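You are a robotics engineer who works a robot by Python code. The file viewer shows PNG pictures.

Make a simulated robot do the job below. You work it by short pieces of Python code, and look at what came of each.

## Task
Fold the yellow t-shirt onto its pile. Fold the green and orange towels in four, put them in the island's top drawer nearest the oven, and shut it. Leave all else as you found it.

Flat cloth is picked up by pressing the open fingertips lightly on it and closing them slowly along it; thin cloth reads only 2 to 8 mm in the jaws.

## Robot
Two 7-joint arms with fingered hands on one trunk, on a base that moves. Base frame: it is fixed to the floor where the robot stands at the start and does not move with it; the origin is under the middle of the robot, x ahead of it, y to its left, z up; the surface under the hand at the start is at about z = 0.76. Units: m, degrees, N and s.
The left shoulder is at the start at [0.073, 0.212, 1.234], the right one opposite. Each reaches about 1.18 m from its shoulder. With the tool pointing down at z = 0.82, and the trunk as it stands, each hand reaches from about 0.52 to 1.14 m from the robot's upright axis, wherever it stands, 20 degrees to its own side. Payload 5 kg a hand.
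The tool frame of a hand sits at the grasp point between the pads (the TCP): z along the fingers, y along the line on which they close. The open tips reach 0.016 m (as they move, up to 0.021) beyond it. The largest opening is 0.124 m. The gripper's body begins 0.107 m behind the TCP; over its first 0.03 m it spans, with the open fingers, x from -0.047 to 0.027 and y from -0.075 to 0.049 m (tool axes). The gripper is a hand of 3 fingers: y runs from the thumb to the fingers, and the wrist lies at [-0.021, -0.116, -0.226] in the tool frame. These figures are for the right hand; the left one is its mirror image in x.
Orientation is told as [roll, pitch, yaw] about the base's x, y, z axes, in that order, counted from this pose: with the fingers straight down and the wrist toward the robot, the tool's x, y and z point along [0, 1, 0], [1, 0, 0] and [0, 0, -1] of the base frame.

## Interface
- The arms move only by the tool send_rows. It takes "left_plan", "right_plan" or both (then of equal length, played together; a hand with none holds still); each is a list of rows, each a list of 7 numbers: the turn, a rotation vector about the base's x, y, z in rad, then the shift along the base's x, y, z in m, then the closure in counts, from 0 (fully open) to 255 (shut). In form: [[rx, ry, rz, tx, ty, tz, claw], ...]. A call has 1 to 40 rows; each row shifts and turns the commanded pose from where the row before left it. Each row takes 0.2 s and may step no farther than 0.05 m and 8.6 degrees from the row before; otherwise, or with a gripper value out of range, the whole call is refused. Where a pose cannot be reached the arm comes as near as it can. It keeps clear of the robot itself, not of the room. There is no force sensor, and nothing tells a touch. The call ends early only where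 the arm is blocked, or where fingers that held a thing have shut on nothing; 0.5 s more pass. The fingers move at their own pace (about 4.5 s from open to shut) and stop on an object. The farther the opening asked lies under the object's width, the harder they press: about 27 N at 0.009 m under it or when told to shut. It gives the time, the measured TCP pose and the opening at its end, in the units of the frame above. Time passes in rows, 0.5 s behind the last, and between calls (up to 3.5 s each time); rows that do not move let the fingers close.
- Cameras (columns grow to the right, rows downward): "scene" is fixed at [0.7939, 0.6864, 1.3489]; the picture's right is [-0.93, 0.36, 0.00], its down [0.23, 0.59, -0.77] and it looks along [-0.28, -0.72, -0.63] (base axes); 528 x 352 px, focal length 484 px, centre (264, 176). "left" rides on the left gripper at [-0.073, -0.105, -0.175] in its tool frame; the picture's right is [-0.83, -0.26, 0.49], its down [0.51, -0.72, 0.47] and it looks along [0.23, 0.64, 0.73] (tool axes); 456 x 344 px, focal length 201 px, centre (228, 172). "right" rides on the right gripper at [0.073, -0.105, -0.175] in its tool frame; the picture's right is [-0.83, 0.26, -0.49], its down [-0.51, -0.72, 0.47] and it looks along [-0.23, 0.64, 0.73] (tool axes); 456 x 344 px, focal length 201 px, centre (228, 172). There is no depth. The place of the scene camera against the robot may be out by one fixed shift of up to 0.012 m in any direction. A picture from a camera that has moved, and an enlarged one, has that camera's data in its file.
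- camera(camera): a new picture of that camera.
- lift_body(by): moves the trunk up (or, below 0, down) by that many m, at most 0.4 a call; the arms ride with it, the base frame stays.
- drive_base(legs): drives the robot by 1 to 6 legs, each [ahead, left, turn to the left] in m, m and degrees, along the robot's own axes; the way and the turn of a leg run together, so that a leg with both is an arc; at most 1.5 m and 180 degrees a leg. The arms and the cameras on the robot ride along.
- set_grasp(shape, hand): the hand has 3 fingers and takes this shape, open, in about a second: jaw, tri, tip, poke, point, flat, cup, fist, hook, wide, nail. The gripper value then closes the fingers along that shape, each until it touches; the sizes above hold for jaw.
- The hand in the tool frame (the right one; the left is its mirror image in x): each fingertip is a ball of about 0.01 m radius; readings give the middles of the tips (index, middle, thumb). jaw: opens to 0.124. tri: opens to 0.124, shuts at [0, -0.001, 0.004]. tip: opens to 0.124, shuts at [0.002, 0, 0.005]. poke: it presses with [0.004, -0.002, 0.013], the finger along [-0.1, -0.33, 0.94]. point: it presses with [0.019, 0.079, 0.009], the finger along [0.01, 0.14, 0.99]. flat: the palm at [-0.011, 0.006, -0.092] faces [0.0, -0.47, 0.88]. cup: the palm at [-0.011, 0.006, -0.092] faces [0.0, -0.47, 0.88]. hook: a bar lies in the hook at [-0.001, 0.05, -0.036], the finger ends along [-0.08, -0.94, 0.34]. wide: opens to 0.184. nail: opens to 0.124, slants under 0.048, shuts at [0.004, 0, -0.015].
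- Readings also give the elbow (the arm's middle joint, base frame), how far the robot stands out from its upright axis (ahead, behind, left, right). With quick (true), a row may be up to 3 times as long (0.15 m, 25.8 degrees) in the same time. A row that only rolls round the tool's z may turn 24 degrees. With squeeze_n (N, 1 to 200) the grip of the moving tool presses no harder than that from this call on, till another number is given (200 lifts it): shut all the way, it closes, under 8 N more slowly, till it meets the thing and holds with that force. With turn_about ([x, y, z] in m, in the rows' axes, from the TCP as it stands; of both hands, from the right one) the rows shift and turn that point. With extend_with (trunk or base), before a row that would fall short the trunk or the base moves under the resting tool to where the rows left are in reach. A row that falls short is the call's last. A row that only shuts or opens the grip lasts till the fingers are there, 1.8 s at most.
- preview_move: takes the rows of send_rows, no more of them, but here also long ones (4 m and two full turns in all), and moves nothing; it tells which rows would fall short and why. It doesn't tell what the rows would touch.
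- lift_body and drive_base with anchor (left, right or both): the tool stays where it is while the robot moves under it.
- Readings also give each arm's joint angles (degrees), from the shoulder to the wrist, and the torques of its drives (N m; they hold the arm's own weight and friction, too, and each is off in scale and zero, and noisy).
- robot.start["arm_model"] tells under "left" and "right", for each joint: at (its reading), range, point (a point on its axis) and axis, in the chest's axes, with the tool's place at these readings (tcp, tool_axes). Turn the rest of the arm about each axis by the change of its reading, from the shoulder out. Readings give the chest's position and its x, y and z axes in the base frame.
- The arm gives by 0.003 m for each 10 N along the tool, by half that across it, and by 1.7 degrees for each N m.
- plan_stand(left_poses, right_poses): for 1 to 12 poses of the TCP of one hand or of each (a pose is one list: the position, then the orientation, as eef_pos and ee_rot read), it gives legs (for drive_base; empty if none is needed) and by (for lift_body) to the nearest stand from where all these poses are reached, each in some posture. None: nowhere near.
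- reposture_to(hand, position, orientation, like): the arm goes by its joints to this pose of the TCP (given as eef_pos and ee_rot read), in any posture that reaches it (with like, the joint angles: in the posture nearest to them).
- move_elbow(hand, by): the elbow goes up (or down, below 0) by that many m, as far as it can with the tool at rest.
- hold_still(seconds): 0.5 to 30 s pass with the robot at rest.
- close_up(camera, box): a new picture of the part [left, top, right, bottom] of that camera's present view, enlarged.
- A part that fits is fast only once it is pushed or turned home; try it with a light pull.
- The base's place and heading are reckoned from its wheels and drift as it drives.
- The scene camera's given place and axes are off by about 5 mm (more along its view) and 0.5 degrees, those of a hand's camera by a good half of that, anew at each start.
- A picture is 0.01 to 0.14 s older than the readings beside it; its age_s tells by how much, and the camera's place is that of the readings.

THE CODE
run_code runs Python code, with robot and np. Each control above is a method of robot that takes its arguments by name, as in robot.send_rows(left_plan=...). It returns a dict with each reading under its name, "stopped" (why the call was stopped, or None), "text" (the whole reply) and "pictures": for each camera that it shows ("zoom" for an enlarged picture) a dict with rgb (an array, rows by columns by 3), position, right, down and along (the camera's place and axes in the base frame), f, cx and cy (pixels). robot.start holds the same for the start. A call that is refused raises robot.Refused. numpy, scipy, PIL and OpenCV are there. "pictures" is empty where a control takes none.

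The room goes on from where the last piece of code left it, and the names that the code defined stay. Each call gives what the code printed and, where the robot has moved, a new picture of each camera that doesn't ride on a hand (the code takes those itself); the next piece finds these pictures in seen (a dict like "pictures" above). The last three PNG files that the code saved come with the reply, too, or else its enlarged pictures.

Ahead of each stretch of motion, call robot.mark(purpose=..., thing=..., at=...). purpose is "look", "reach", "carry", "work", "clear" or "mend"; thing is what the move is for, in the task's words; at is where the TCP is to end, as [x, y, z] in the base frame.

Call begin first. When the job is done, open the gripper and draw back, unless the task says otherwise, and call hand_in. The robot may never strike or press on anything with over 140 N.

Request:
begin()

```text
The code runs in /workdir/runs/start0.
clock: 0.0
left_eef_pos: [0.63, 0.4361, 0.9536]
left_ee_rot: [-0.1, -0.5, 0.0]
left_gripper_width: 0.1236
left_shape: jaw
left_fingertips: [[-0.0093, 0.0709, 0.0055], [0.0157, 0.0713, 0.0049], [0.0007, -0.0718, 0.0023]]
left_joint angles: [39.8, 40.3, 12.5, 122.5, 42.0, -97.2, 12.2]
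left_joint torques: [24.12, 25.93, 12.5, 5.78, -0.26, 1.15, 0.4]
left_elbow: [0.183, 0.5271, 0.8899]
right_eef_pos: [0.6732, -0.1635, 0.8987]
right_ee_rot: [-0.1, 0.4, -0.2]
right_gripper_width: 0.1238
right_shape: jaw
right_fingertips: [[0.0091, 0.0708, 0.0037], [-0.0164, 0.072, 0.0052], [-0.0009, -0.0723, 0.0021]]
right_joint angles: [58.4, 35.3, -31.3, 123.6, 26.1, -97.5, 42.8]
right_joint torques: [37.26, 6.24, 10.68, 14.03, -1.02, 0.97, 0.02]
right_elbow: [0.3051, -0.4731, 0.9051]
trunk travel left (down, up): [-0.429, 0.135]
robot x, y, heading: [-0.0018, 0.0002, 0.1]
stands out: [0.77, 0.26, 0.62, 0.56]
chest position: [0.0551, 0.0002, 1.2435]
chest axes: [[0.8863, 0.0, -0.463], [0.0, 1.0, 0.0], [0.463, 0.0, 0.8863]]
at 0 s; pictures: scene
```

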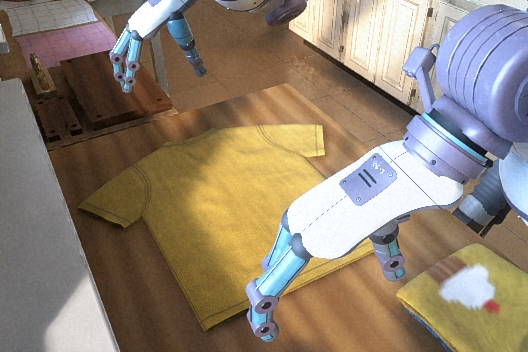

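```python
from PIL import Image
import json
print(robot.start.keys())
for k,v in robot.start.items():
    if k not in('pictures','text'): print(k, v)
def save(p,name,scale=1):
    im=Image.fromarray(p['rgb'])
    if scale!=1: im=im.resize((int(im.width*scale),int(im.height*scale)),Image.LANCZOS)
    im.save(name)
P={}
for c in ['scene','left','right']:
    r=robot.camera(camera=c)
    P[c]=r['pictures'][c]
    print(c,{k:v for k,v in P[c].items() if k!='rgb'})
    save(P[c],c+'.png',2)
```

```text
dict_keys(['stopped', 'text', 'clock', 'left_eef_pos', 'left_ee_rot', 'left_gripper_width', 'left_shape', 'left_fingertips', 'left_joint angles', 'left_joint torques', 'left_elbow', 'right_eef_pos', 'right_ee_rot', 'right_gripper_width', 'right_shape', 'right_fingertips', 'right_joint angles', 'right_joint torques', 'right_elbow', 'trunk travel left (down, up)', 'robot x, y, heading', 'stands out', 'chest position', 'chest axes', 'pictures', 'arm_model'])
stopped None
clock 0.0
left_eef_pos [0.63, 0.4361, 0.9536]
left_ee_rot [-0.1, -0.5, 0.0]
left_gripper_width 0.1236
left_shape jaw
left_fingertips [[-0.0093, 0.0709, 0.0055], [0.0157, 0.0713, 0.0049], [0.0007, -0.0718, 0.0023]]
left_joint angles [39.8, 40.3, 12.5, 122.5, 42.0, -97.2, 12.2]
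left_joint torques [24.12, 25.93, 12.5, 5.78, -0.26, 1.15, 0.4]
left_elbow [0.183, 0.5271, 0.8899]
right_eef_pos [0.6732, -0.1635, 0.8987]
right_ee_rot [-0.1, 0.4, -0.2]
right_gripper_width 0.1238
right_shape jaw
right_fingertips [[0.0091, 0.0708, 0.0037], [-0.0164, 0.072, 0.0052], [-0.0009, -0.0723, 0.0021]]
right_joint angles [58.4, 35.3, -31.3, 123.6, 26.1, -97.5, 42.8]
right_joint torques [37.26, 6.24, 10.68, 14.03, -1.02, 0.97, 0.02]
right_elbow [0.3051, -0.4731, 0.9051]
trunk travel left (down, up) [-0.429, 0.135]
robot x, y, heading [-0.0018, 0.0002, 0.1]
stands out [0.77, 0.26, 0.62, 0.56]
chest position [0.0551, 0.0002, 1.2435]
chest axes [[0.8863, 0.0, -0.463], [0.0, 1.0, 0.0], [0.463, 0.0, 0.8863]]
arm_model {'left': {'at': [39.76, 40.25, 12.5, 122.48, 42.0, -97.18, 12.19], 'range': [[-66.0, 170.0], [-23.0, 147.0], [-147.0, 147.0], [2.0, 144.0], [-164.0, 164.0], [-115.0, 115.0], [-172.0, 172.0]], 'point': [[0.02, 0.1279, 0.0], [0.02, 0.2117, 0.0], [0.0901, 0.3045, -0.0842], [0.2773, 0.5268, -0.2544], [0.3466, 0.5202, -0.1263], [0.4353, 0.4578, 0.1537], [0.4852, 0.4577, 0.1306]], 'axis': [[0.0, -1.0, 0.0], [0.7687, 0.0, 0.6396], [-0.4881, -0.6462, 0.5867], [0.5698, -0.7451, -0.3466], [-0.2955, 0.2077, -0.9325], [-0.0896, -0.9778, -0.1894], [-0.9068, 0.0014, 0.4216]], 'slides': [False, False, False, False, False, False, False], 'tcp': [0.6435, 0.436, 0.0093], 'tool_axes': [[0.0006, 1.0, -0.0021], [0.8824, 0.0005, 0.4704], [0.4704, -0.0021, -0.8824]]}, 'right': {'at': [58.38, 35.26, -31.35, 123.61, 26.07, -97.54, 42.81], 'range': [[-66.0, 170.0], [-23.0, 147.0], [-147.0, 147.0], [2.0, 144.0], [-164.0, 164.0], [-115.0, 115.0], [-172.0, 172.0]], 'point': [[0.02, -0.128, 0.0], [0.02, -0.2117, 0.0], [0.1198, -0.2946, -0.0614], [0.3779, -0.4726, -0.1844], [0.4411, -0.3863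, -0.0853], [0.5014, -0.1841, 0.1284], [0.5509, -0.1843, 0.1044]], 'axis': [[0.0, -1.0, 0.0], [-0.5243, 0.0, -0.8515], [0.6953, -0.5772, -0.4281], [-0.1471, -0.6974, 0.7014], [0.2009, 0.6733, 0.7115], [0.2935, -0.7343, 0.612], [0.9002, -0.0033, -0.4355]], 'slides': [False, False, False, False, False, False, False], 'tcp': [0.7075, -0.1635, -0.0193], 'tool_axes': [[0.0034, 1.0, -0.0005], [0.8896, -0.0028, 0.4568], [0.4568, -0.002, -0.8896]]}}
scene {'position': array([0.7939, 0.6864, 1.3489]), 'right': array([-0.9341,  0.3571,  0.    ]), 'down': array([ 0.2267,  0.5929, -0.7727]), 'along': array([-0.2759, -0.7217, -0.6348]), 'f': 483.6, 'cx': 264.0, 'cy': 176.0, 'age_s': 0.085}
left {'position': array([0.5236, 0.3639, 1.1286]), 'right': array([-0.2571, -0.8313, -0.4928]), 'down': array([-0.7174,  0.5058, -0.479 ]), 'along': array([ 0.6474,  0.2303, -0.7264]), 'f': 201.1, 'cx': 228.0, 'cy': 172.0, 'age_s': 0.098}
right {'position': array([ 0.5703, -0.0892,  1.0751]), 'right': array([ 0.2623, -0.8299,  0.4924]), 'down': array([-0.7261, -0.5059, -0.4657]), 'along': array([ 0.6357, -0.2354, -0.7352]), 'f': 201.1, 'cx': 228.0, 'cy': 172.0, 'age_s': 0.111}
at 0 s; pictures: scene.png, left.png, right.png
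```

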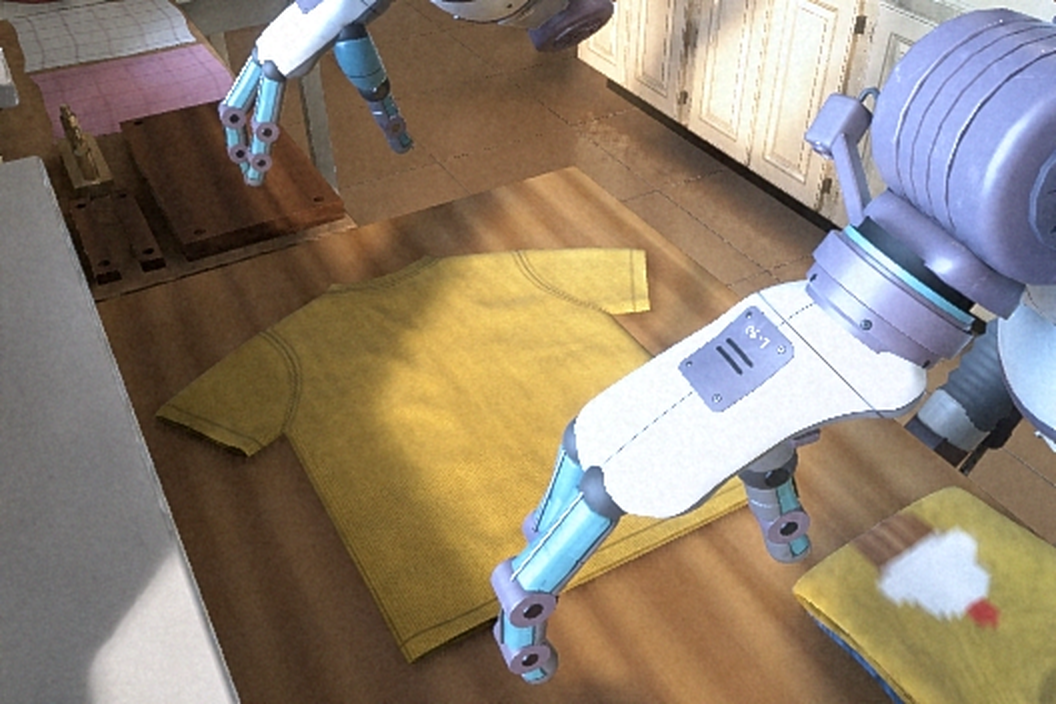

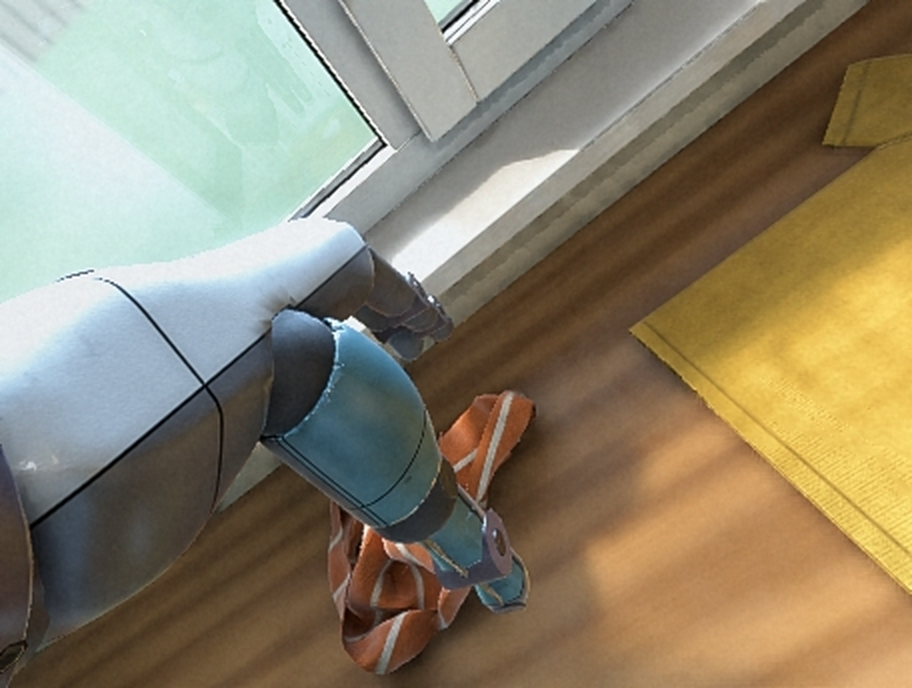

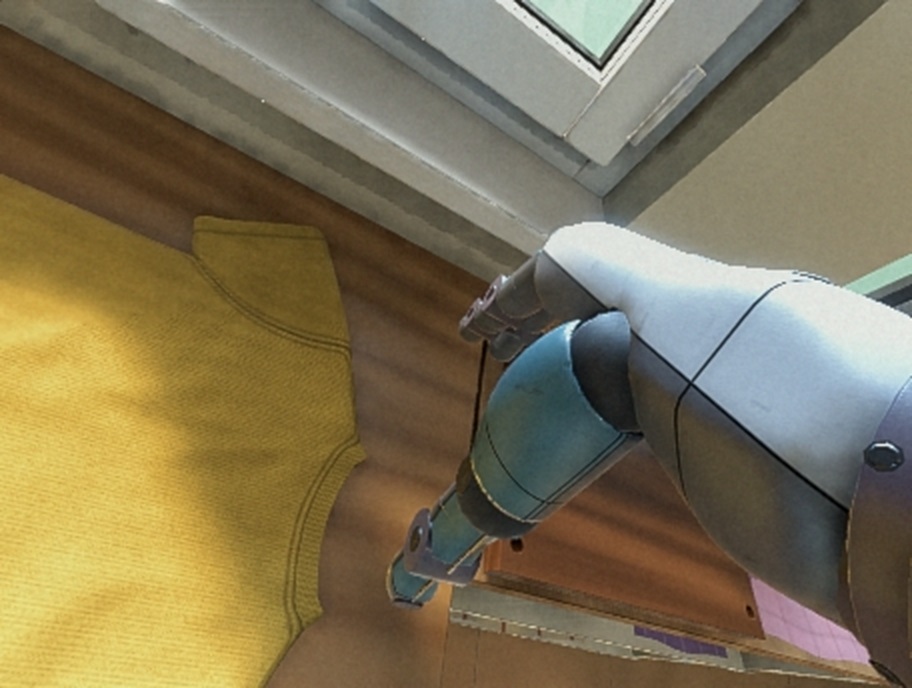

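```python
def ray(p,u,v):
    d=np.array(p['along'])+np.array(p['right'])*(u-p['cx'])/p['f']+np.array(p['down'])*(v-p['cy'])/p['f']
    return d/np.linalg.norm(d)
def hit(p,u,v,z=0.76):
    d=ray(p,u,v); o=np.array(p['position']); return o+d*(z-o[2])/d[2]
def proj(p,X):
    d=np.array(X)-np.array(p['position']); a=d@p['along']
    return np.array([p['cx']+p['f']*(d@p['right'])/a, p['cy']+p['f']*(d@p['down'])/a])
import cv2
def ortho(p,x0,x1,y0,y1,z=0.76,res=0.001,grid=0.1):
    # image up = +x, left = +y
    xs=np.arange(x1,x0,-res); ys=np.arange(y1,y0,-res)
    X,Y=np.meshgrid(xs,ys,indexing='ij')
    D=np.stack([X,Y,np.full_like(X,z)],-1)-np.array(p['position'])
    a=D@np.array(p['along']); a=np.where(a>1e-3,a,np.nan)
    u=p['cx']+p['f']*(D@np.array(p['right']))/a; v=p['cy']+p['f']*(D@np.array(p['down']))/a
    u=np.nan_to_num(u,nan=-10); v=np.nan_to_num(v,nan=-10)
    im=cv2.remap(np.ascontiguousarray(p['rgb']),(u-0.5).astype(np.float32),(v-0.5).astype(np.float32),cv2.INTER_CUBIC)
    if grid:
        ov=im.copy()
        for x in np.arange(np.ceil(x0/grid)*grid,x1,grid):
            r=int(round((x1-x)/res)); cv2.line(ov,(0,r),(im.shape[1],r),(0,255,255),1)
        for y in np.arange(np.ceil(y0/grid)*grid,y1,grid):
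            c=int(round((y1-y)/res)); cv2.line(ov,(c,0),(c,im.shape[0]),(0,255,255),1)
        im=cv2.addWeighted(im,0.65,ov,0.35,0)
        for x in np.arange(np.ceil(x0/grid)*grid,x1,grid):
            r=int(round((x1-x)/res)); cv2.putText(im,'%.2f'%x,(2,r-2),cv2.FONT_HERSHEY_SIMPLEX,0.4,(255,255,255),1)
        for y in np.arange(np.ceil(y0/grid)*grid,y1,grid):
            c=int(round((y1-y)/res)); cv2.putText(im,'%.2f'%y,(c+2,12),cv2.FONT_HERSHEY_SIMPLEX,0.4,(255,255,255),1)
    return im
for c in P:
    Image.fromarray(ortho(P[c],0.2,1.2,-0.5,0.9,res=0.00125)).save('o_'+c+'.png')
```

```text
at 0 s; pictures: o_scene.png, o_left.png, o_right.png
```

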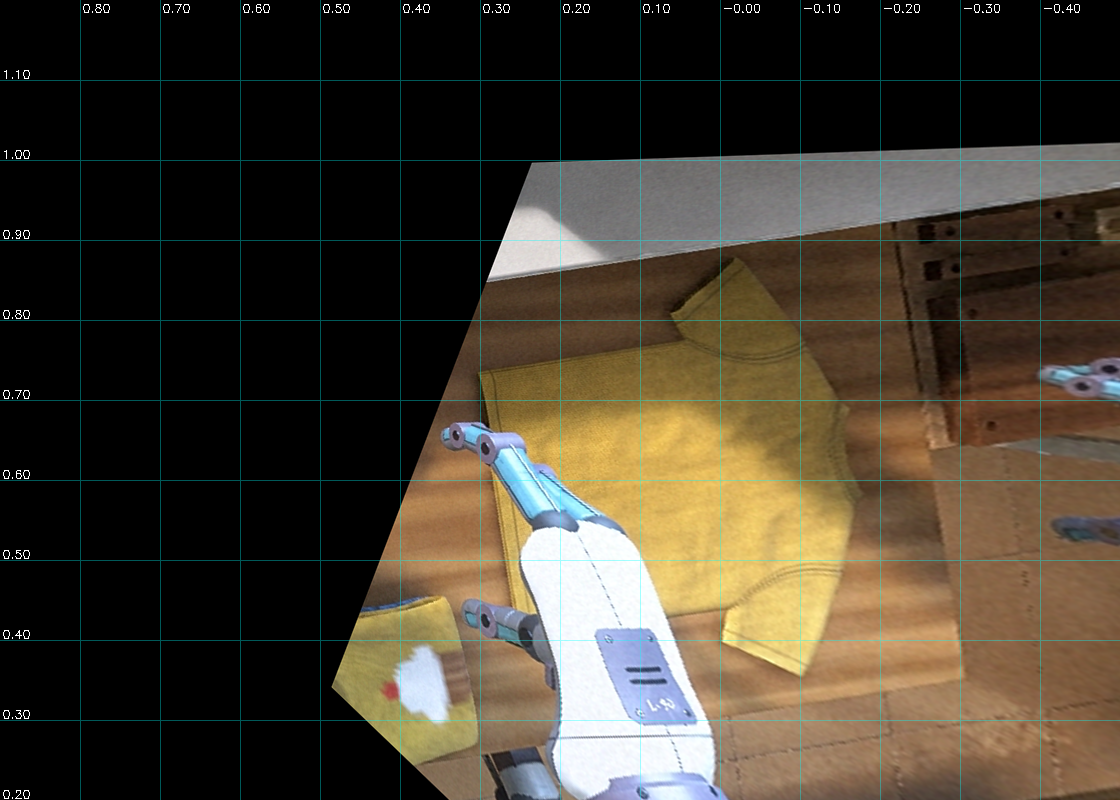

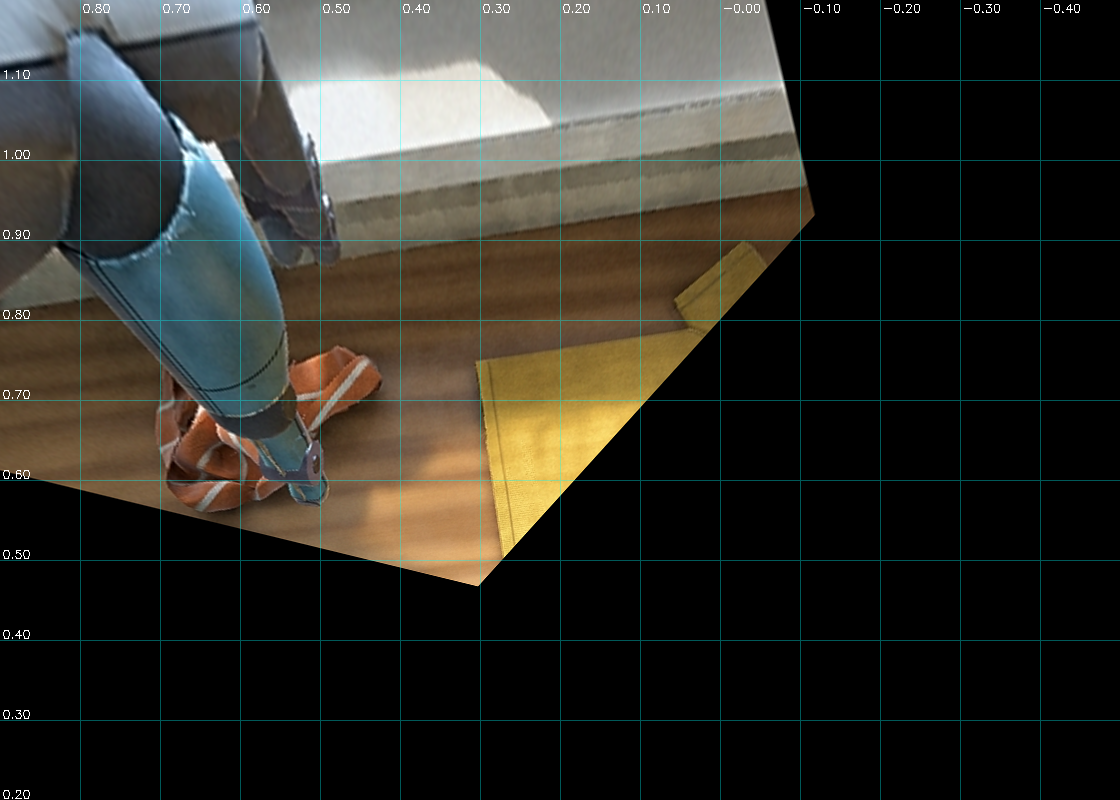

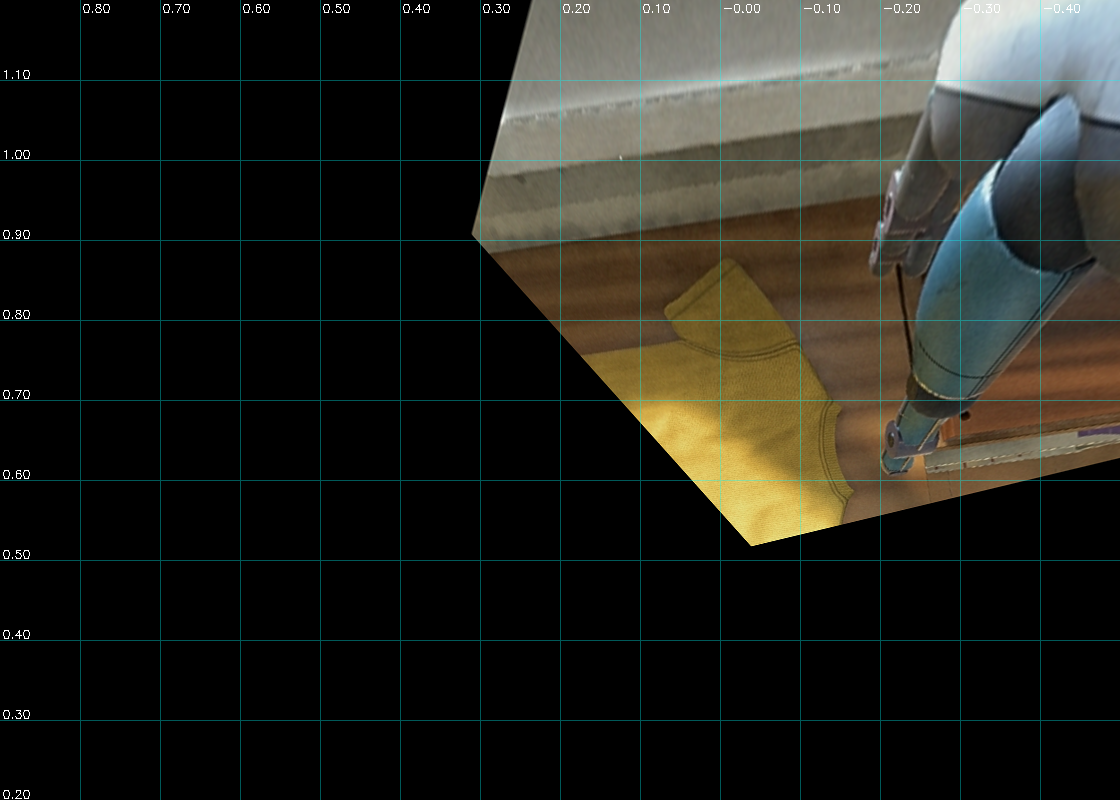

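```python
def cu(cam,box,name=None):
    r=robot.close_up(camera=cam,box=box)
    p=r['pictures']['zoom']
    if name: save(p,name)
    return p
z1=cu('scene',[378,232,528,352],'z1.png'); print(z1['rgb'].shape,{k:v for k,v in z1.items() if k!='rgb'})
z2=cu('scene',[60,100,340,340],'z2.png')
z3=cu('scene',[0,0,200,160],'z3.png')
```

```text
(352, 528, 3) {'position': array([0.7939, 0.6864, 1.3489]), 'right': array([-0.9341,  0.3571,  0.    ]), 'down': array([ 0.2267,  0.5929, -0.7727]), 'along': array([-0.2759, -0.7217, -0.6348]), 'f': 1418.4, 'cx': -246.4, 'cy': -164.3, 'age_s': 0.085}
at 0 s; pictures: z1.png, z2.png, z3.png
```

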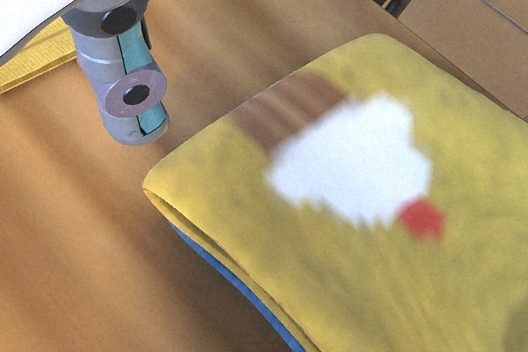

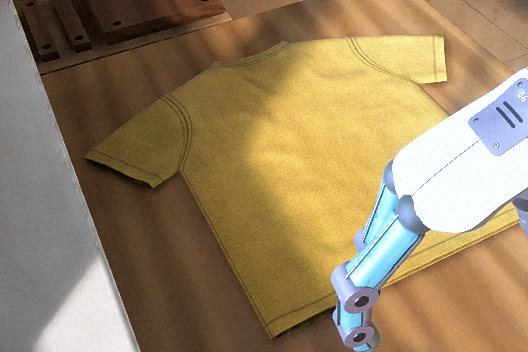

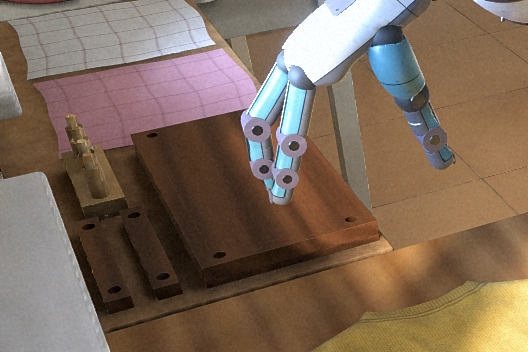

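```python
S=P['scene']
for uv in [(303,41),(345,66),(415,110),(470,222)]:
    print(uv,hit(S,*uv,z=0).round(3))
for uv in [(290,28),(345,62),(420,110)]:
    print(uv,hit(S,*uv,z=0.1).round(3))
z4=cu('scene',[260,0,470,140],'z4.png')
z5=cu('scene',[420,160,528,260],'z5.png')
Image.fromarray(ortho(S,-1.5,1.2,-3.0,0.5,z=0,res=0.004,grid=0.5)).save('floor.png')
```

```text
(303, 41) [-0.54  -2.076  0.   ]
(345, 66) [-0.628 -1.655  0.   ]
(415, 110) [-0.731 -1.075  0.   ]
(470, 222) [-0.448 -0.291  0.   ]
(290, 28) [-0.446 -2.085  0.1  ]
(345, 62) [-0.546 -1.525  0.1  ]
(420, 110) [-0.641 -0.935  0.1  ]
at 0 s; pictures: z4.png, z5.png, floor.png
```

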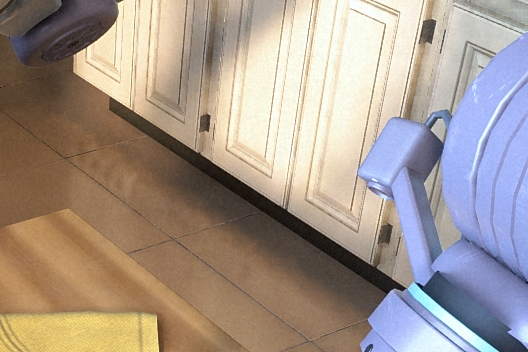

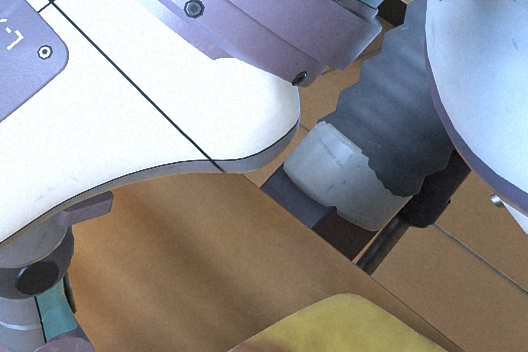

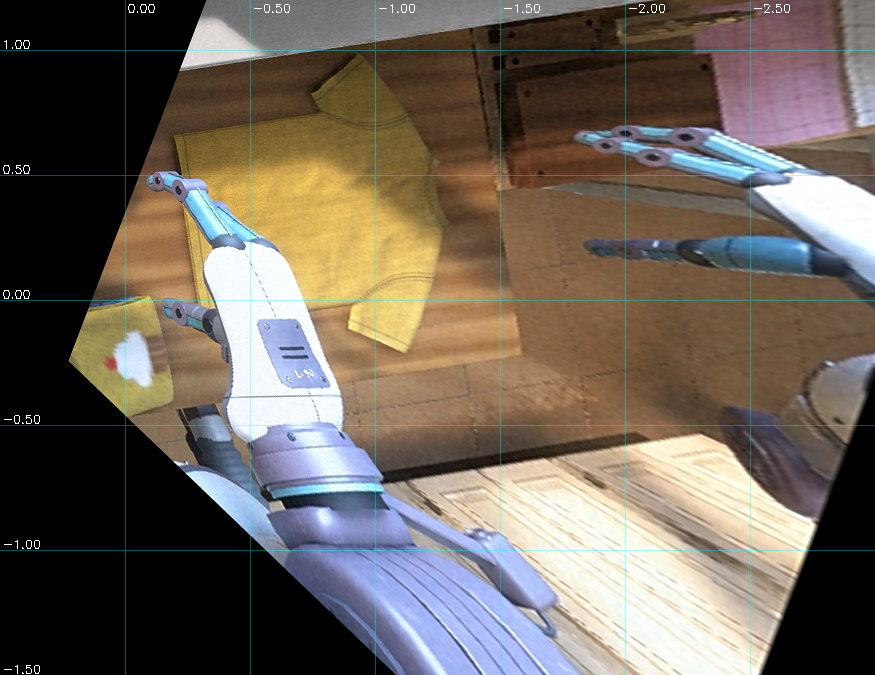

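```python
from scipy.spatial.transform import Rotation as Rot
TH=np.radians(8.3)
RZ=np.array([[np.cos(TH),-np.sin(TH),0],[np.sin(TH),np.cos(TH),0],[0,0,1]])
def W(u,v,z): return RZ@np.array([u,v,z])      # room -> base
def U(X): return RZ.T@np.array(X)              # base -> room
def toroom(p):
    q=dict(p)
    for k in('position','right','down','along'): q[k]=RZ.T@np.array(p[k])
    return q
LOG=[]
def show(r,keys=('stopped','clock','left_eef_pos','left_ee_rot','left_gripper_width','right_eef_pos','right_ee_rot','right_gripper_width','robot x, y, heading')):
    global ST
    ST=r; LOG.append({k:v for k,v in r.items() if k!='pictures'})
    print({k:r.get(k) for k in keys})
robot.mark(purpose='reach',thing='yellow t-shirt',at=list(W(0.75,0.15,0.80)))
r=robot.drive_base(legs=[[-0.2,-0.01,8.2]])
show(r); print(r['text'])
def cams(which=('scene','left','right'),scale=2):
    out={}
    for c in which:
        out[c]=robot.camera(camera=c)['pictures'][c]
        save(out[c],c+'.png',scale)
    return out
P1=cams()
```

```text
{'stopped': None, 'clock': 2.2, 'left_eef_pos': [0.3695, 0.4948, 0.9534], 'left_ee_rot': [-0.1, -0.5, 8.0], 'left_gripper_width': 0.1238, 'right_eef_pos': [0.4956, -0.0931, 0.8984], 'right_ee_rot': [-0.1, 0.4, 7.8], 'right_gripper_width': 0.1238, 'robot x, y, heading': [-0.195, -0.0275, 7.9]}
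clock: 2.2
left_eef_pos: [0.3695, 0.4948, 0.9534]
left_ee_rot: [-0.1, -0.5, 8.0]
left_gripper_width: 0.1238
left_shape: jaw
left_fingertips: [[-0.0093, 0.0709, 0.0055], [0.0157, 0.0713, 0.0049], [0.0007, -0.0718, 0.0023]]
left_joint angles: [39.8, 40.3, 12.5, 122.5, 42.0, -97.2, 12.2]
left_joint torques: [24.69, 25.59, 12.14, 5.53, -0.24, 1.02, 0.39]
left_elbow: [-0.086, 0.5232, 0.8901]
right_eef_pos: [0.4956, -0.0931, 0.8984]
right_ee_rot: [-0.1, 0.4, 7.8]
right_gripper_width: 0.1238
right_shape: jaw
right_fingertips: [[0.0091, 0.0708, 0.0037], [-0.0164, 0.072, 0.0052], [-0.0009, -0.0723, 0.0021]]
right_joint angles: [58.4, 35.3, -31.3, 123.6, 26.1, -97.5, 42.8]
right_joint torques: [36.99, 7.57, 10.6, 14.18, -0.8, 0.9, 0.02]
right_elbow: [0.1729, -0.45, 0.9052]
trunk travel left (down, up): [-0.429, 0.135]
robot x, y, heading: [-0.195, -0.0275, 7.9]
stands out: [0.77, 0.26, 0.62, 0.56]
chest position: [-0.1389, -0.0169, 1.2435]
chest axes: [[0.8775, 0.123, -0.4635], [-0.1388, 0.9903, 0.0], [0.459, 0.0643, 0.8861]]
at 2 s; pictures: scene, scene.png, left.png, right.png
```

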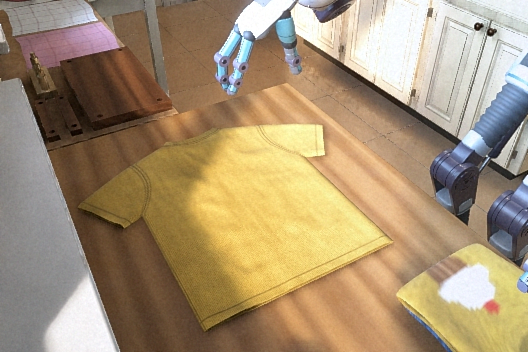

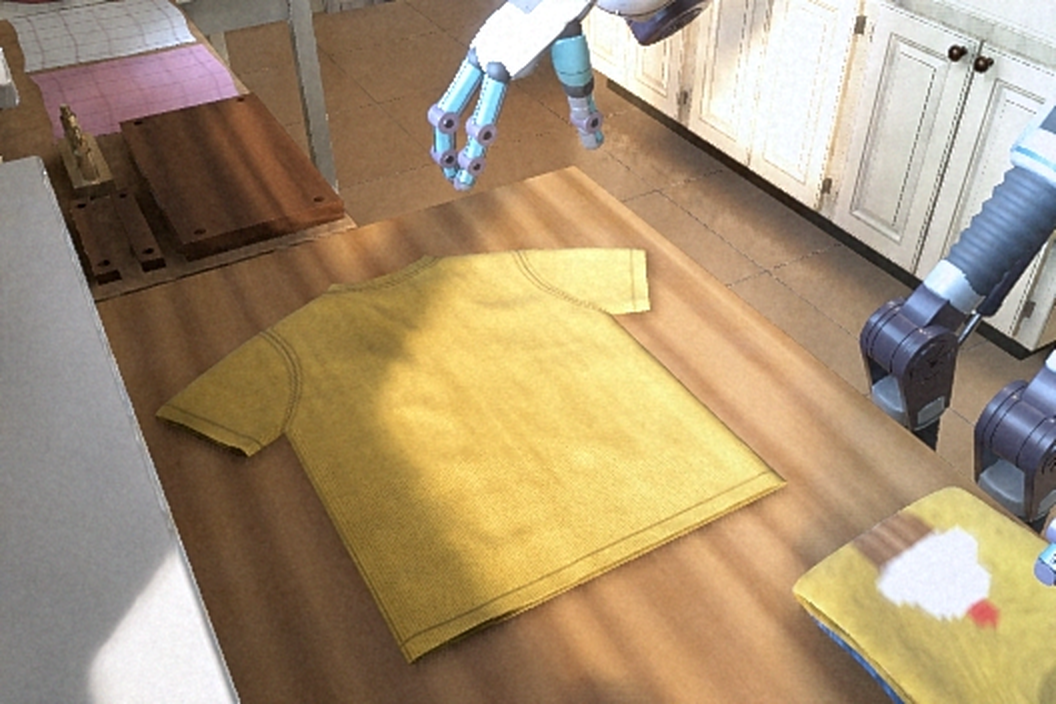

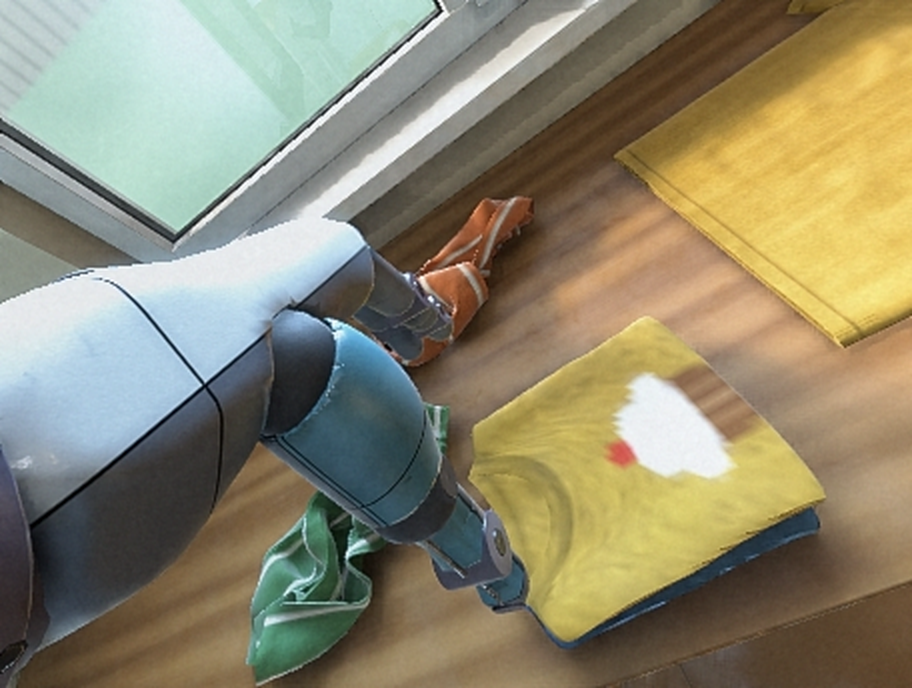

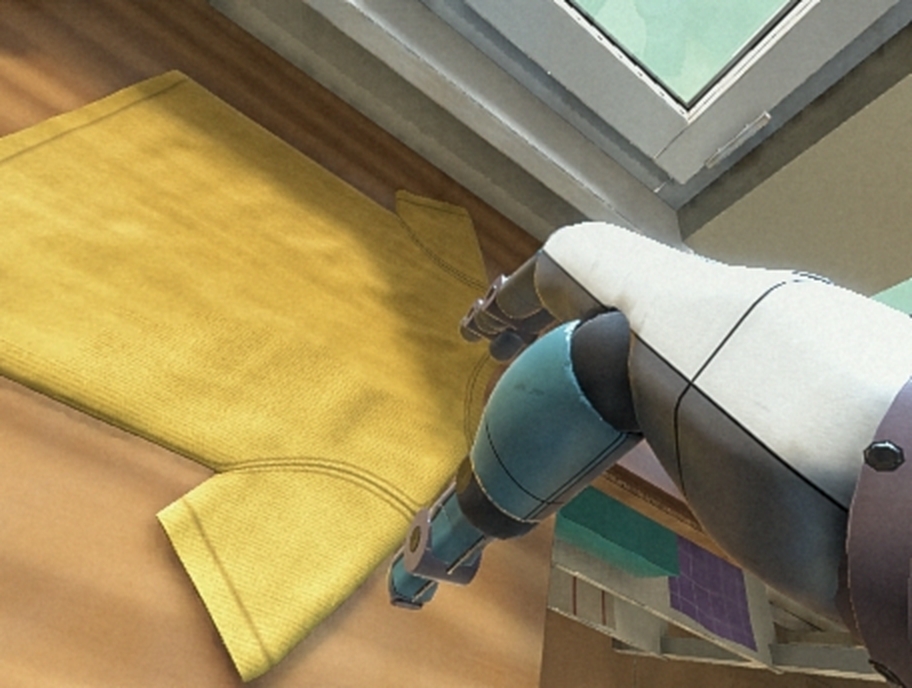

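```python
def tri(obs):
    A=np.zeros((3,3)); b=np.zeros(3)
    for p,u,v in obs:
        d=ray(p,u,v); M=np.eye(3)-np.outer(d,d); A+=M; b+=M@np.array(p['position'])
    X=np.linalg.solve(A,b)
    return X,[ (proj(p,X)-[u,v]).round(1).tolist() for p,u,v in obs]
S=toroom(P1['scene']); L0=toroom(P['left']); R0=toroom(P['right']); L1=toroom(P1['left']); R1=toroom(P1['right'])
h=0.5
pts={
'far hem':[(S,411*h,661*h),(L0,630*h,330*h),(L1,614*h,156*h),(R1,178*h,70*h)],
'near hem':[(S,786*h,484*h),(L1,843*h,347*h)],
'far cuff top':[(S,156*h,414*h),(L0,851*h,63*h),(R0,323*h,228*h),(R1,467*h,209*h)],
'far cuff bot':[(S,249*h,456*h),(L0,823*h,144*h),(R0,196*h,217*h),(R1,398*h,191*h)],
'near cuff top':[(S,645*h,250*h),(R1,245*h,682*h)],
'near cuff bot':[(S,649*h,311*h),(R1,157*h,514*h)],
'near pit':[(S,612*h,315*h),(R1,217*h,472*h)],
'far pit':[(S,286*h,434*h),(R0,193*h,254*h)],
'collar far':[(S,331*h,287*h),(R0,365*h,459*h)],
'collar near':[(S,433*h,256*h),(R0,321*h,612*h)],
'pile far right':[(S,793*h,588*h),(L1,648*h,317*h)],
'pile near right':[(S,957*h,487*h),(L1,825*h,497*h)],
'cherry':[(S,984*h,613*h),(L1,621*h,454*h)],
}
for k,o in pts.items():
    X,e=tri(o); print(k,X.round(3),e)
Image.fromarray(ortho(S,0.25,0.95,-0.35,0.55,z=0.765,res=0.001,grid=0.05)).save('a.png')
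Image.fromarray(ortho(L1,0.25,0.95,0.0,1.0,z=0.765,res=0.001,grid=0.05)).save('b.png')
Image.fromarray(ortho(R1,0.25,0.95,-0.35,0.55,z=0.765,res=0.001,grid=0.05)).save('c.png')
```

```text
far hem [0.774 0.195 0.767] [[-3.3, -0.4], [2.4, 1.3], [0.6, 3.2], [0.5, -4.8]]
near hem [0.445 0.2   0.775] [[-0.6, -0.8], [-1.0, 0.8]]
far cuff top [ 0.868 -0.141  0.767] [[-1.2, -0.6], [1.4, 5.2], [0.5, -0.8], [1.5, -1.8]]
far cuff bot [ 0.812 -0.051  0.766] [[-1.3, -0.2], [2.4, 3.8], [1.9, -0.4], [0.3, -2.2]]
near cuff top [ 0.349 -0.137  0.773] [[-0.4, -0.0], [-0.8, 0.6]]
near cuff bot [ 0.405 -0.049  0.77 ] [[-0.6, -0.0], [-1.2, 0.5]]
near pit [ 0.439 -0.063  0.768] [[-0.4, -0.0], [-0.7, 0.3]]
far pit [ 0.774 -0.064  0.762] [[-0.4, -0.1], [-0.3, 0.2]]
collar far [ 0.661 -0.25   0.762] [[1.1, 0.4], [1.2, -1.0]]
collar near [ 0.553 -0.244  0.77 ] [[-1.8, -0.1], [-2.3, 2.9]]
pile far right [0.528 0.296 0.806] [[-0.8, -0.9], [-0.7, 0.7]]
pile near right [0.362 0.287 0.81 ] [[-1.0, -0.8], [-1.3, 1.0]]
cherry [0.434 0.374 0.809] [[-1.4, -0.9], [-0.9, 0.9]]
at 2 s; pictures: a.png, b.png, c.png
```

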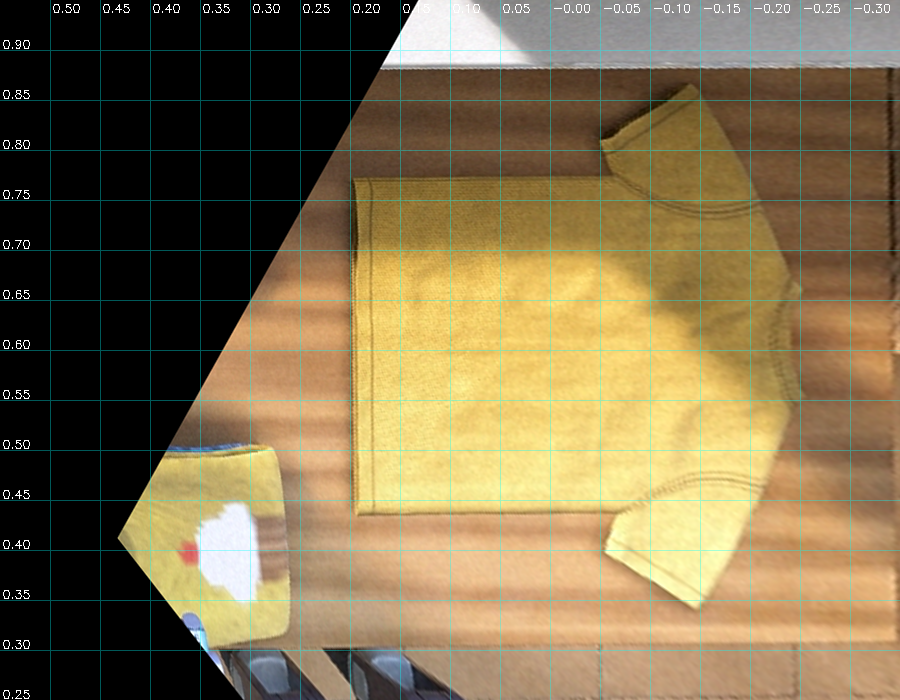

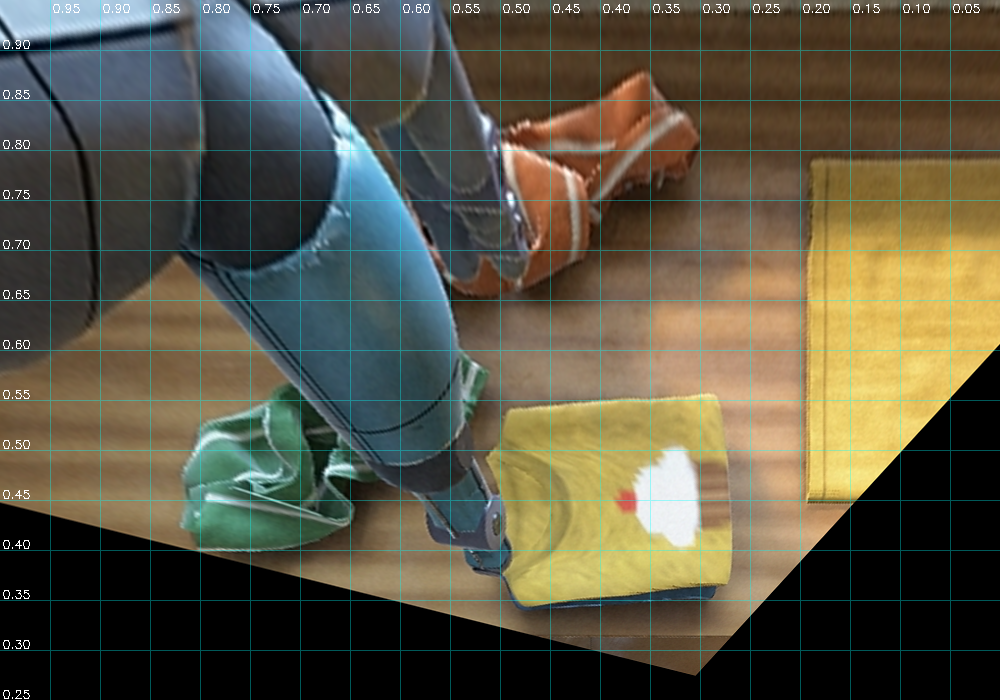

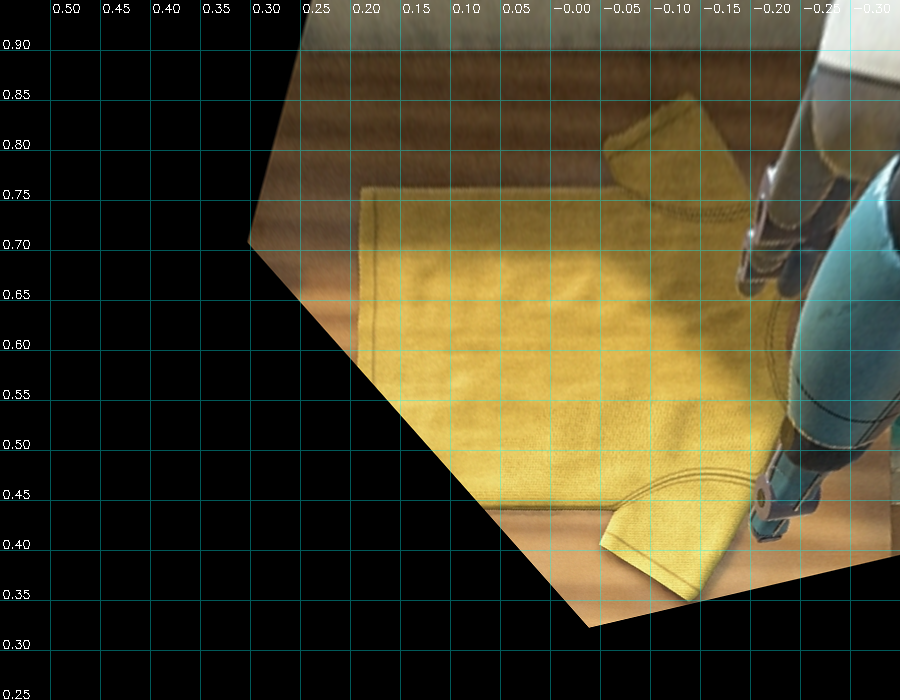

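```python
from scipy.spatial.transform import Slerp
R0M=np.array([[0,1,0],[1,0,0],[0,0,-1]],float).T
RZr=Rot.from_matrix(RZ)
def Rb(rpy): return Rot.from_euler('xyz',rpy,degrees=True)      # base-frame delta from the reference pose
def ori(yaw=0,tu=0,tv=0):
    """room-frame delta: yaw about z, then fingers tilted toward +u by tu and toward +v by tv (deg)"""
    return Rot.from_euler('x',tv,degrees=True)*Rot.from_euler('y',-tu,degrees=True)*Rot.from_euler('z',yaw,degrees=True)
def meas(hand,r=None):
    r=r or ST
    return U(r[hand+'_eef_pos']), RZr.inv()*Rb(r[hand+'_ee_rot'])
def toolM(o): return o.as_matrix()@R0M
def cl(w): return float(np.clip(255*(1-w/0.124),0,255))
CMD={}
def sync(hands=('left','right')):
    for hnd in hands:
        p,o=meas(hnd); c=CMD[hnd][2] if hnd in CMD else 0
        CMD[hnd]=(p,o,c)
sync()
def rows_of(hand,seq):
    p,o,c=CMD[hand]; rows=[]
    for (p2,o2,c2) in seq:
        rv=RZ@((o2*o.inv()).as_rotvec()); d=RZ@(np.array(p2)-p)
        rows.append([*map(float,rv),*map(float,d),float(c2)]); p,o=np.array(p2),o2
    return rows
def ease(n,kind='both'):
    t=np.arange(1,n+1)/n
    if kind=='lin': return t
    if kind=='in': return t**1.6
    if kind=='out': return 1-(1-t)**1.6
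    return 0.45*t+0.55*(0.5-0.5*np.cos(np.pi*t))
def seg(a,b,n,kind='both',via=None,cfast=True):
    pa,oa,ca=a; pb,ob,cb=b; pa=np.array(pa,float); pb=np.array(pb,float)
    sl=Slerp([0,1],Rot.concatenate([oa,ob])); out=[]
    for t in ease(n,kind):
        t=min(t,1.0)
        if via is None: p=pa+(pb-pa)*t
        else:
            vv=[pa]+[np.array(x,float) for x in (via if np.ndim(via)==2 else [via])]+[pb]
            while len(vv)>1: vv=[vv[i]+(vv[i+1]-vv[i])*t for i in range(len(vv)-1)]
            p=vv[0]
        out.append((p,sl(t),cb if cfast else ca+(cb-ca)*t))
    return out
def plans(left=None,right=None):
    kw={}
    n=max(len(x) for x in (left,right) if x)
    for hnd,s in (('left',left),('right',right)):
        if s:
            s=list(s)+[s[-1]]*(n-len(s)); kw[hnd+'_plan']=rows_of(hnd,s)
    return kw
def prev(left=None,right=None):
    kw=plans(left,right)
    for k,v in kw.items():
        v=np.array(v); print(k,len(v),'max step',np.linalg.norm(v[:,3:6],axis=1).max().round(3),np.degrees(np.linalg.norm(v[:,:3],axis=1).max()).round(1))
    r=robot.preview_move(**kw); print(r['text']); return r
def status():
    for hnd in('left','right'):
        p,o=meas(hnd); pc,oc,c=CMD[hnd]
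        print(hnd,'uvz',p.round(4),'err mm',((p-pc)*1000).round(1),'rot err',np.degrees((o*oc.inv()).as_rotvec()).round(1),'w',ST[hnd+'_gripper_width'],'\n   q',ST[hnd+'_joint angles'],'tq',ST[hnd+'_joint torques'],'\n   tips',ST[hnd+'_fingertips'],'elbow',U(ST[hnd+'_elbow']).round(3))
    print('stopped',ST['stopped'],'clock',ST['clock'],'chest',U(ST['chest position']).round(3))
def go(left=None,right=None,quiet=False,**kw2):
    global ST
    kw=plans(left,right)
    r=robot.send_rows(**kw,**kw2); ST=r; LOG.append({k:v for k,v in r.items() if k!='pictures'})
    if left: CMD['left']=(np.array(left[-1][0],float),left[-1][1],left[-1][2])
    if right: CMD['right']=(np.array(right[-1][0],float),right[-1][1],right[-1][2])
    if r['stopped']: print('STOPPED',r['text'])
    if not quiet: status()
    return r
status()
# window corner / wall
print(tri([(R0,603*h,198*h),(R1,679*h,208*h)]))
print(tri([(R0,602*h,70*h),(R1,688*h,109*h)]))
Lh=(np.array([0.742,0.172,0.815]),ori(0),cl(0.04))
Rh=(np.array([0.818,-0.112,0.815]),ori(90),cl(0.04))
Ls=seg(CMD['left'],Lh,18,via=[0.62,0.25,0.93]); Rs=seg(CMD['right'],Rh,18,via=[0.75,-0.13,0.89])
r=prev(Ls,Rs); print({k:v for k,v in r.items() if k!='text'})
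```

```text
left uvz [0.4371 0.4363 0.9534] err mm [0. 0. 0.] rot err [0. 0. 0.] w 0.1238 
   q [39.8, 40.3, 12.5, 122.5, 42.0, -97.2, 12.2] tq [24.69, 25.59, 12.14, 5.53, -0.24, 1.02, 0.39] 
   tips [[-0.0093, 0.0709, 0.0055], [0.0157, 0.0713, 0.0049], [0.0007, -0.0718, 0.0023]] elbow [-0.01  0.53  0.89]
right uvz [ 0.477  -0.1637  0.8984] err mm [0. 0. 0.] rot err [0. 0. 0.] w 0.1238 
   q [58.4, 35.3, -31.3, 123.6, 26.1, -97.5, 42.8] tq [36.99, 7.57, 10.6, 14.18, -0.8, 0.9, 0.02] 
   tips [[0.0091, 0.0708, 0.0037], [-0.0164, 0.072, 0.0052], [-0.0009, -0.0723, 0.0021]] elbow [ 0.106 -0.47   0.905]
stopped None clock 2.2 chest [-0.14   0.003  1.244]
(array([ 1.01211996, -0.41690799,  0.8843693 ]), [[0.6, 0.5], [-0.5, -0.4]])
(array([ 1.04246828, -0.32313757,  0.97558997]), [[0.0, 0.3], [-0.0, -0.2]])
left_plan 18 max step 0.032 0.0
right_plan 18 max step 0.029 6.6
right hand would fall short: row 15, 16, 17, 18 (row 15: the arm is stretched; short by 0.012 m and 4.0 degrees; the last pose is in reach with the trunk moved by -0.25 m; with extend_with the robot looks for a place from which the rows are in reach)
left fingertips at the last pose, as now bent (base frame): [[0.781, 0.278, 0.811], [0.777, 0.303, 0.81], [0.638, 0.267, 0.813]]
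right fingertips at the last pose, as now bent (base frame): [[0.806, 0.077, 0.811], [0.831, 0.081, 0.81], [0.836, -0.064, 0.813]]
{'stopped': None, 'right hand would fall short': 'row 15, 16, 17, 18 (row 15: the arm is stretched; short by 0.012 m and 4.0 degrees; the last pose is in reach with the trunk moved by -0.25 m; with extend_with the robot looks for a place from which the rows are in reach)', 'left fingertips at the last pose, as now bent (base frame)': [[0.781, 0.278, 0.811], [0.777, 0.303, 0.81], [0.638, 0.267, 0.813]], 'right fingertips at the last pose, as now bent (base frame)': [[0.806, 0.077, 0.811], [0.831, 0.081, 0.81], [0.836, -0.064, 0.813]], 'pictures': {}}
at 2 s; pictures: scene
```

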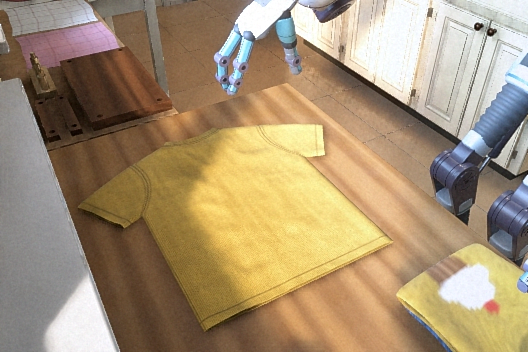

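```python
Lh=(np.array([0.479,0.171,0.80]),ori(0),cl(0.05))
Rh=(np.array([0.397,-0.116,0.80]),ori(0),cl(0.05))
Ls=seg(CMD['left'],Lh,15,via=[0.47,0.19,0.93]); Rs=seg(CMD['right'],Rh,15,via=[0.40,-0.12,0.88])
r=prev(Ls,Rs)
if 'fall short' not in r['text']:
    robot.mark(purpose='reach',thing='yellow t-shirt, near hem corner and sleeve',at=list(W(0.479,0.171,0.783)))
    go(Ls,Rs)
    P2=cams()
```

```text
left_plan 15 max step 0.03 0.1
right_plan 15 max step 0.012 0.1
every row is in reach
left fingertips at the last pose, as now bent (base frame): [[0.52, 0.24, 0.797], [0.517, 0.264, 0.796], [0.378, 0.228, 0.799]]
right fingertips at the last pose, as now bent (base frame): [[0.478, -0.038, 0.796], [0.483, -0.063, 0.795], [0.338, -0.068, 0.798]]
left uvz [0.4785 0.1715 0.8003] err mm [-0.5  0.5  0.3] rot err [-0.  -0.1 -0.1] w 0.0495 
   q [42.8, 23.6, -19.9, 119.3, 12.7, -90.1, 28.0] tq [27.34, 11.44, 10.28, 9.72, -0.52, 1.09, 0.4] 
   tips [[-0.0081, 0.0336, 0.0046], [0.016, 0.0346, 0.0049], [0.0, -0.0361, 0.0045]] elbow [0.028 0.394 0.816]
right uvz [ 0.3965 -0.1159  0.8002] err mm [-0.5  0.1  0.2] rot err [-0.2  0.3  0. ] w 0.0508 
   q [46.8, 35.0, -38.5, 129.1, 14.0, -92.6, 49.0] tq [29.18, 6.44, 8.44, 16.88, -1.14, 0.89, 0.1] 
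   tips [[0.0077, 0.035, 0.0055], [-0.0144, 0.0352, 0.0049], [0.0001, -0.0361, 0.0035]] elbow [ 0.034 -0.465  0.862]
stopped None clock 5.7 chest [-0.141  0.004  1.244]
at 6 s; pictures: scene, scene.png, left.png, right.png
```

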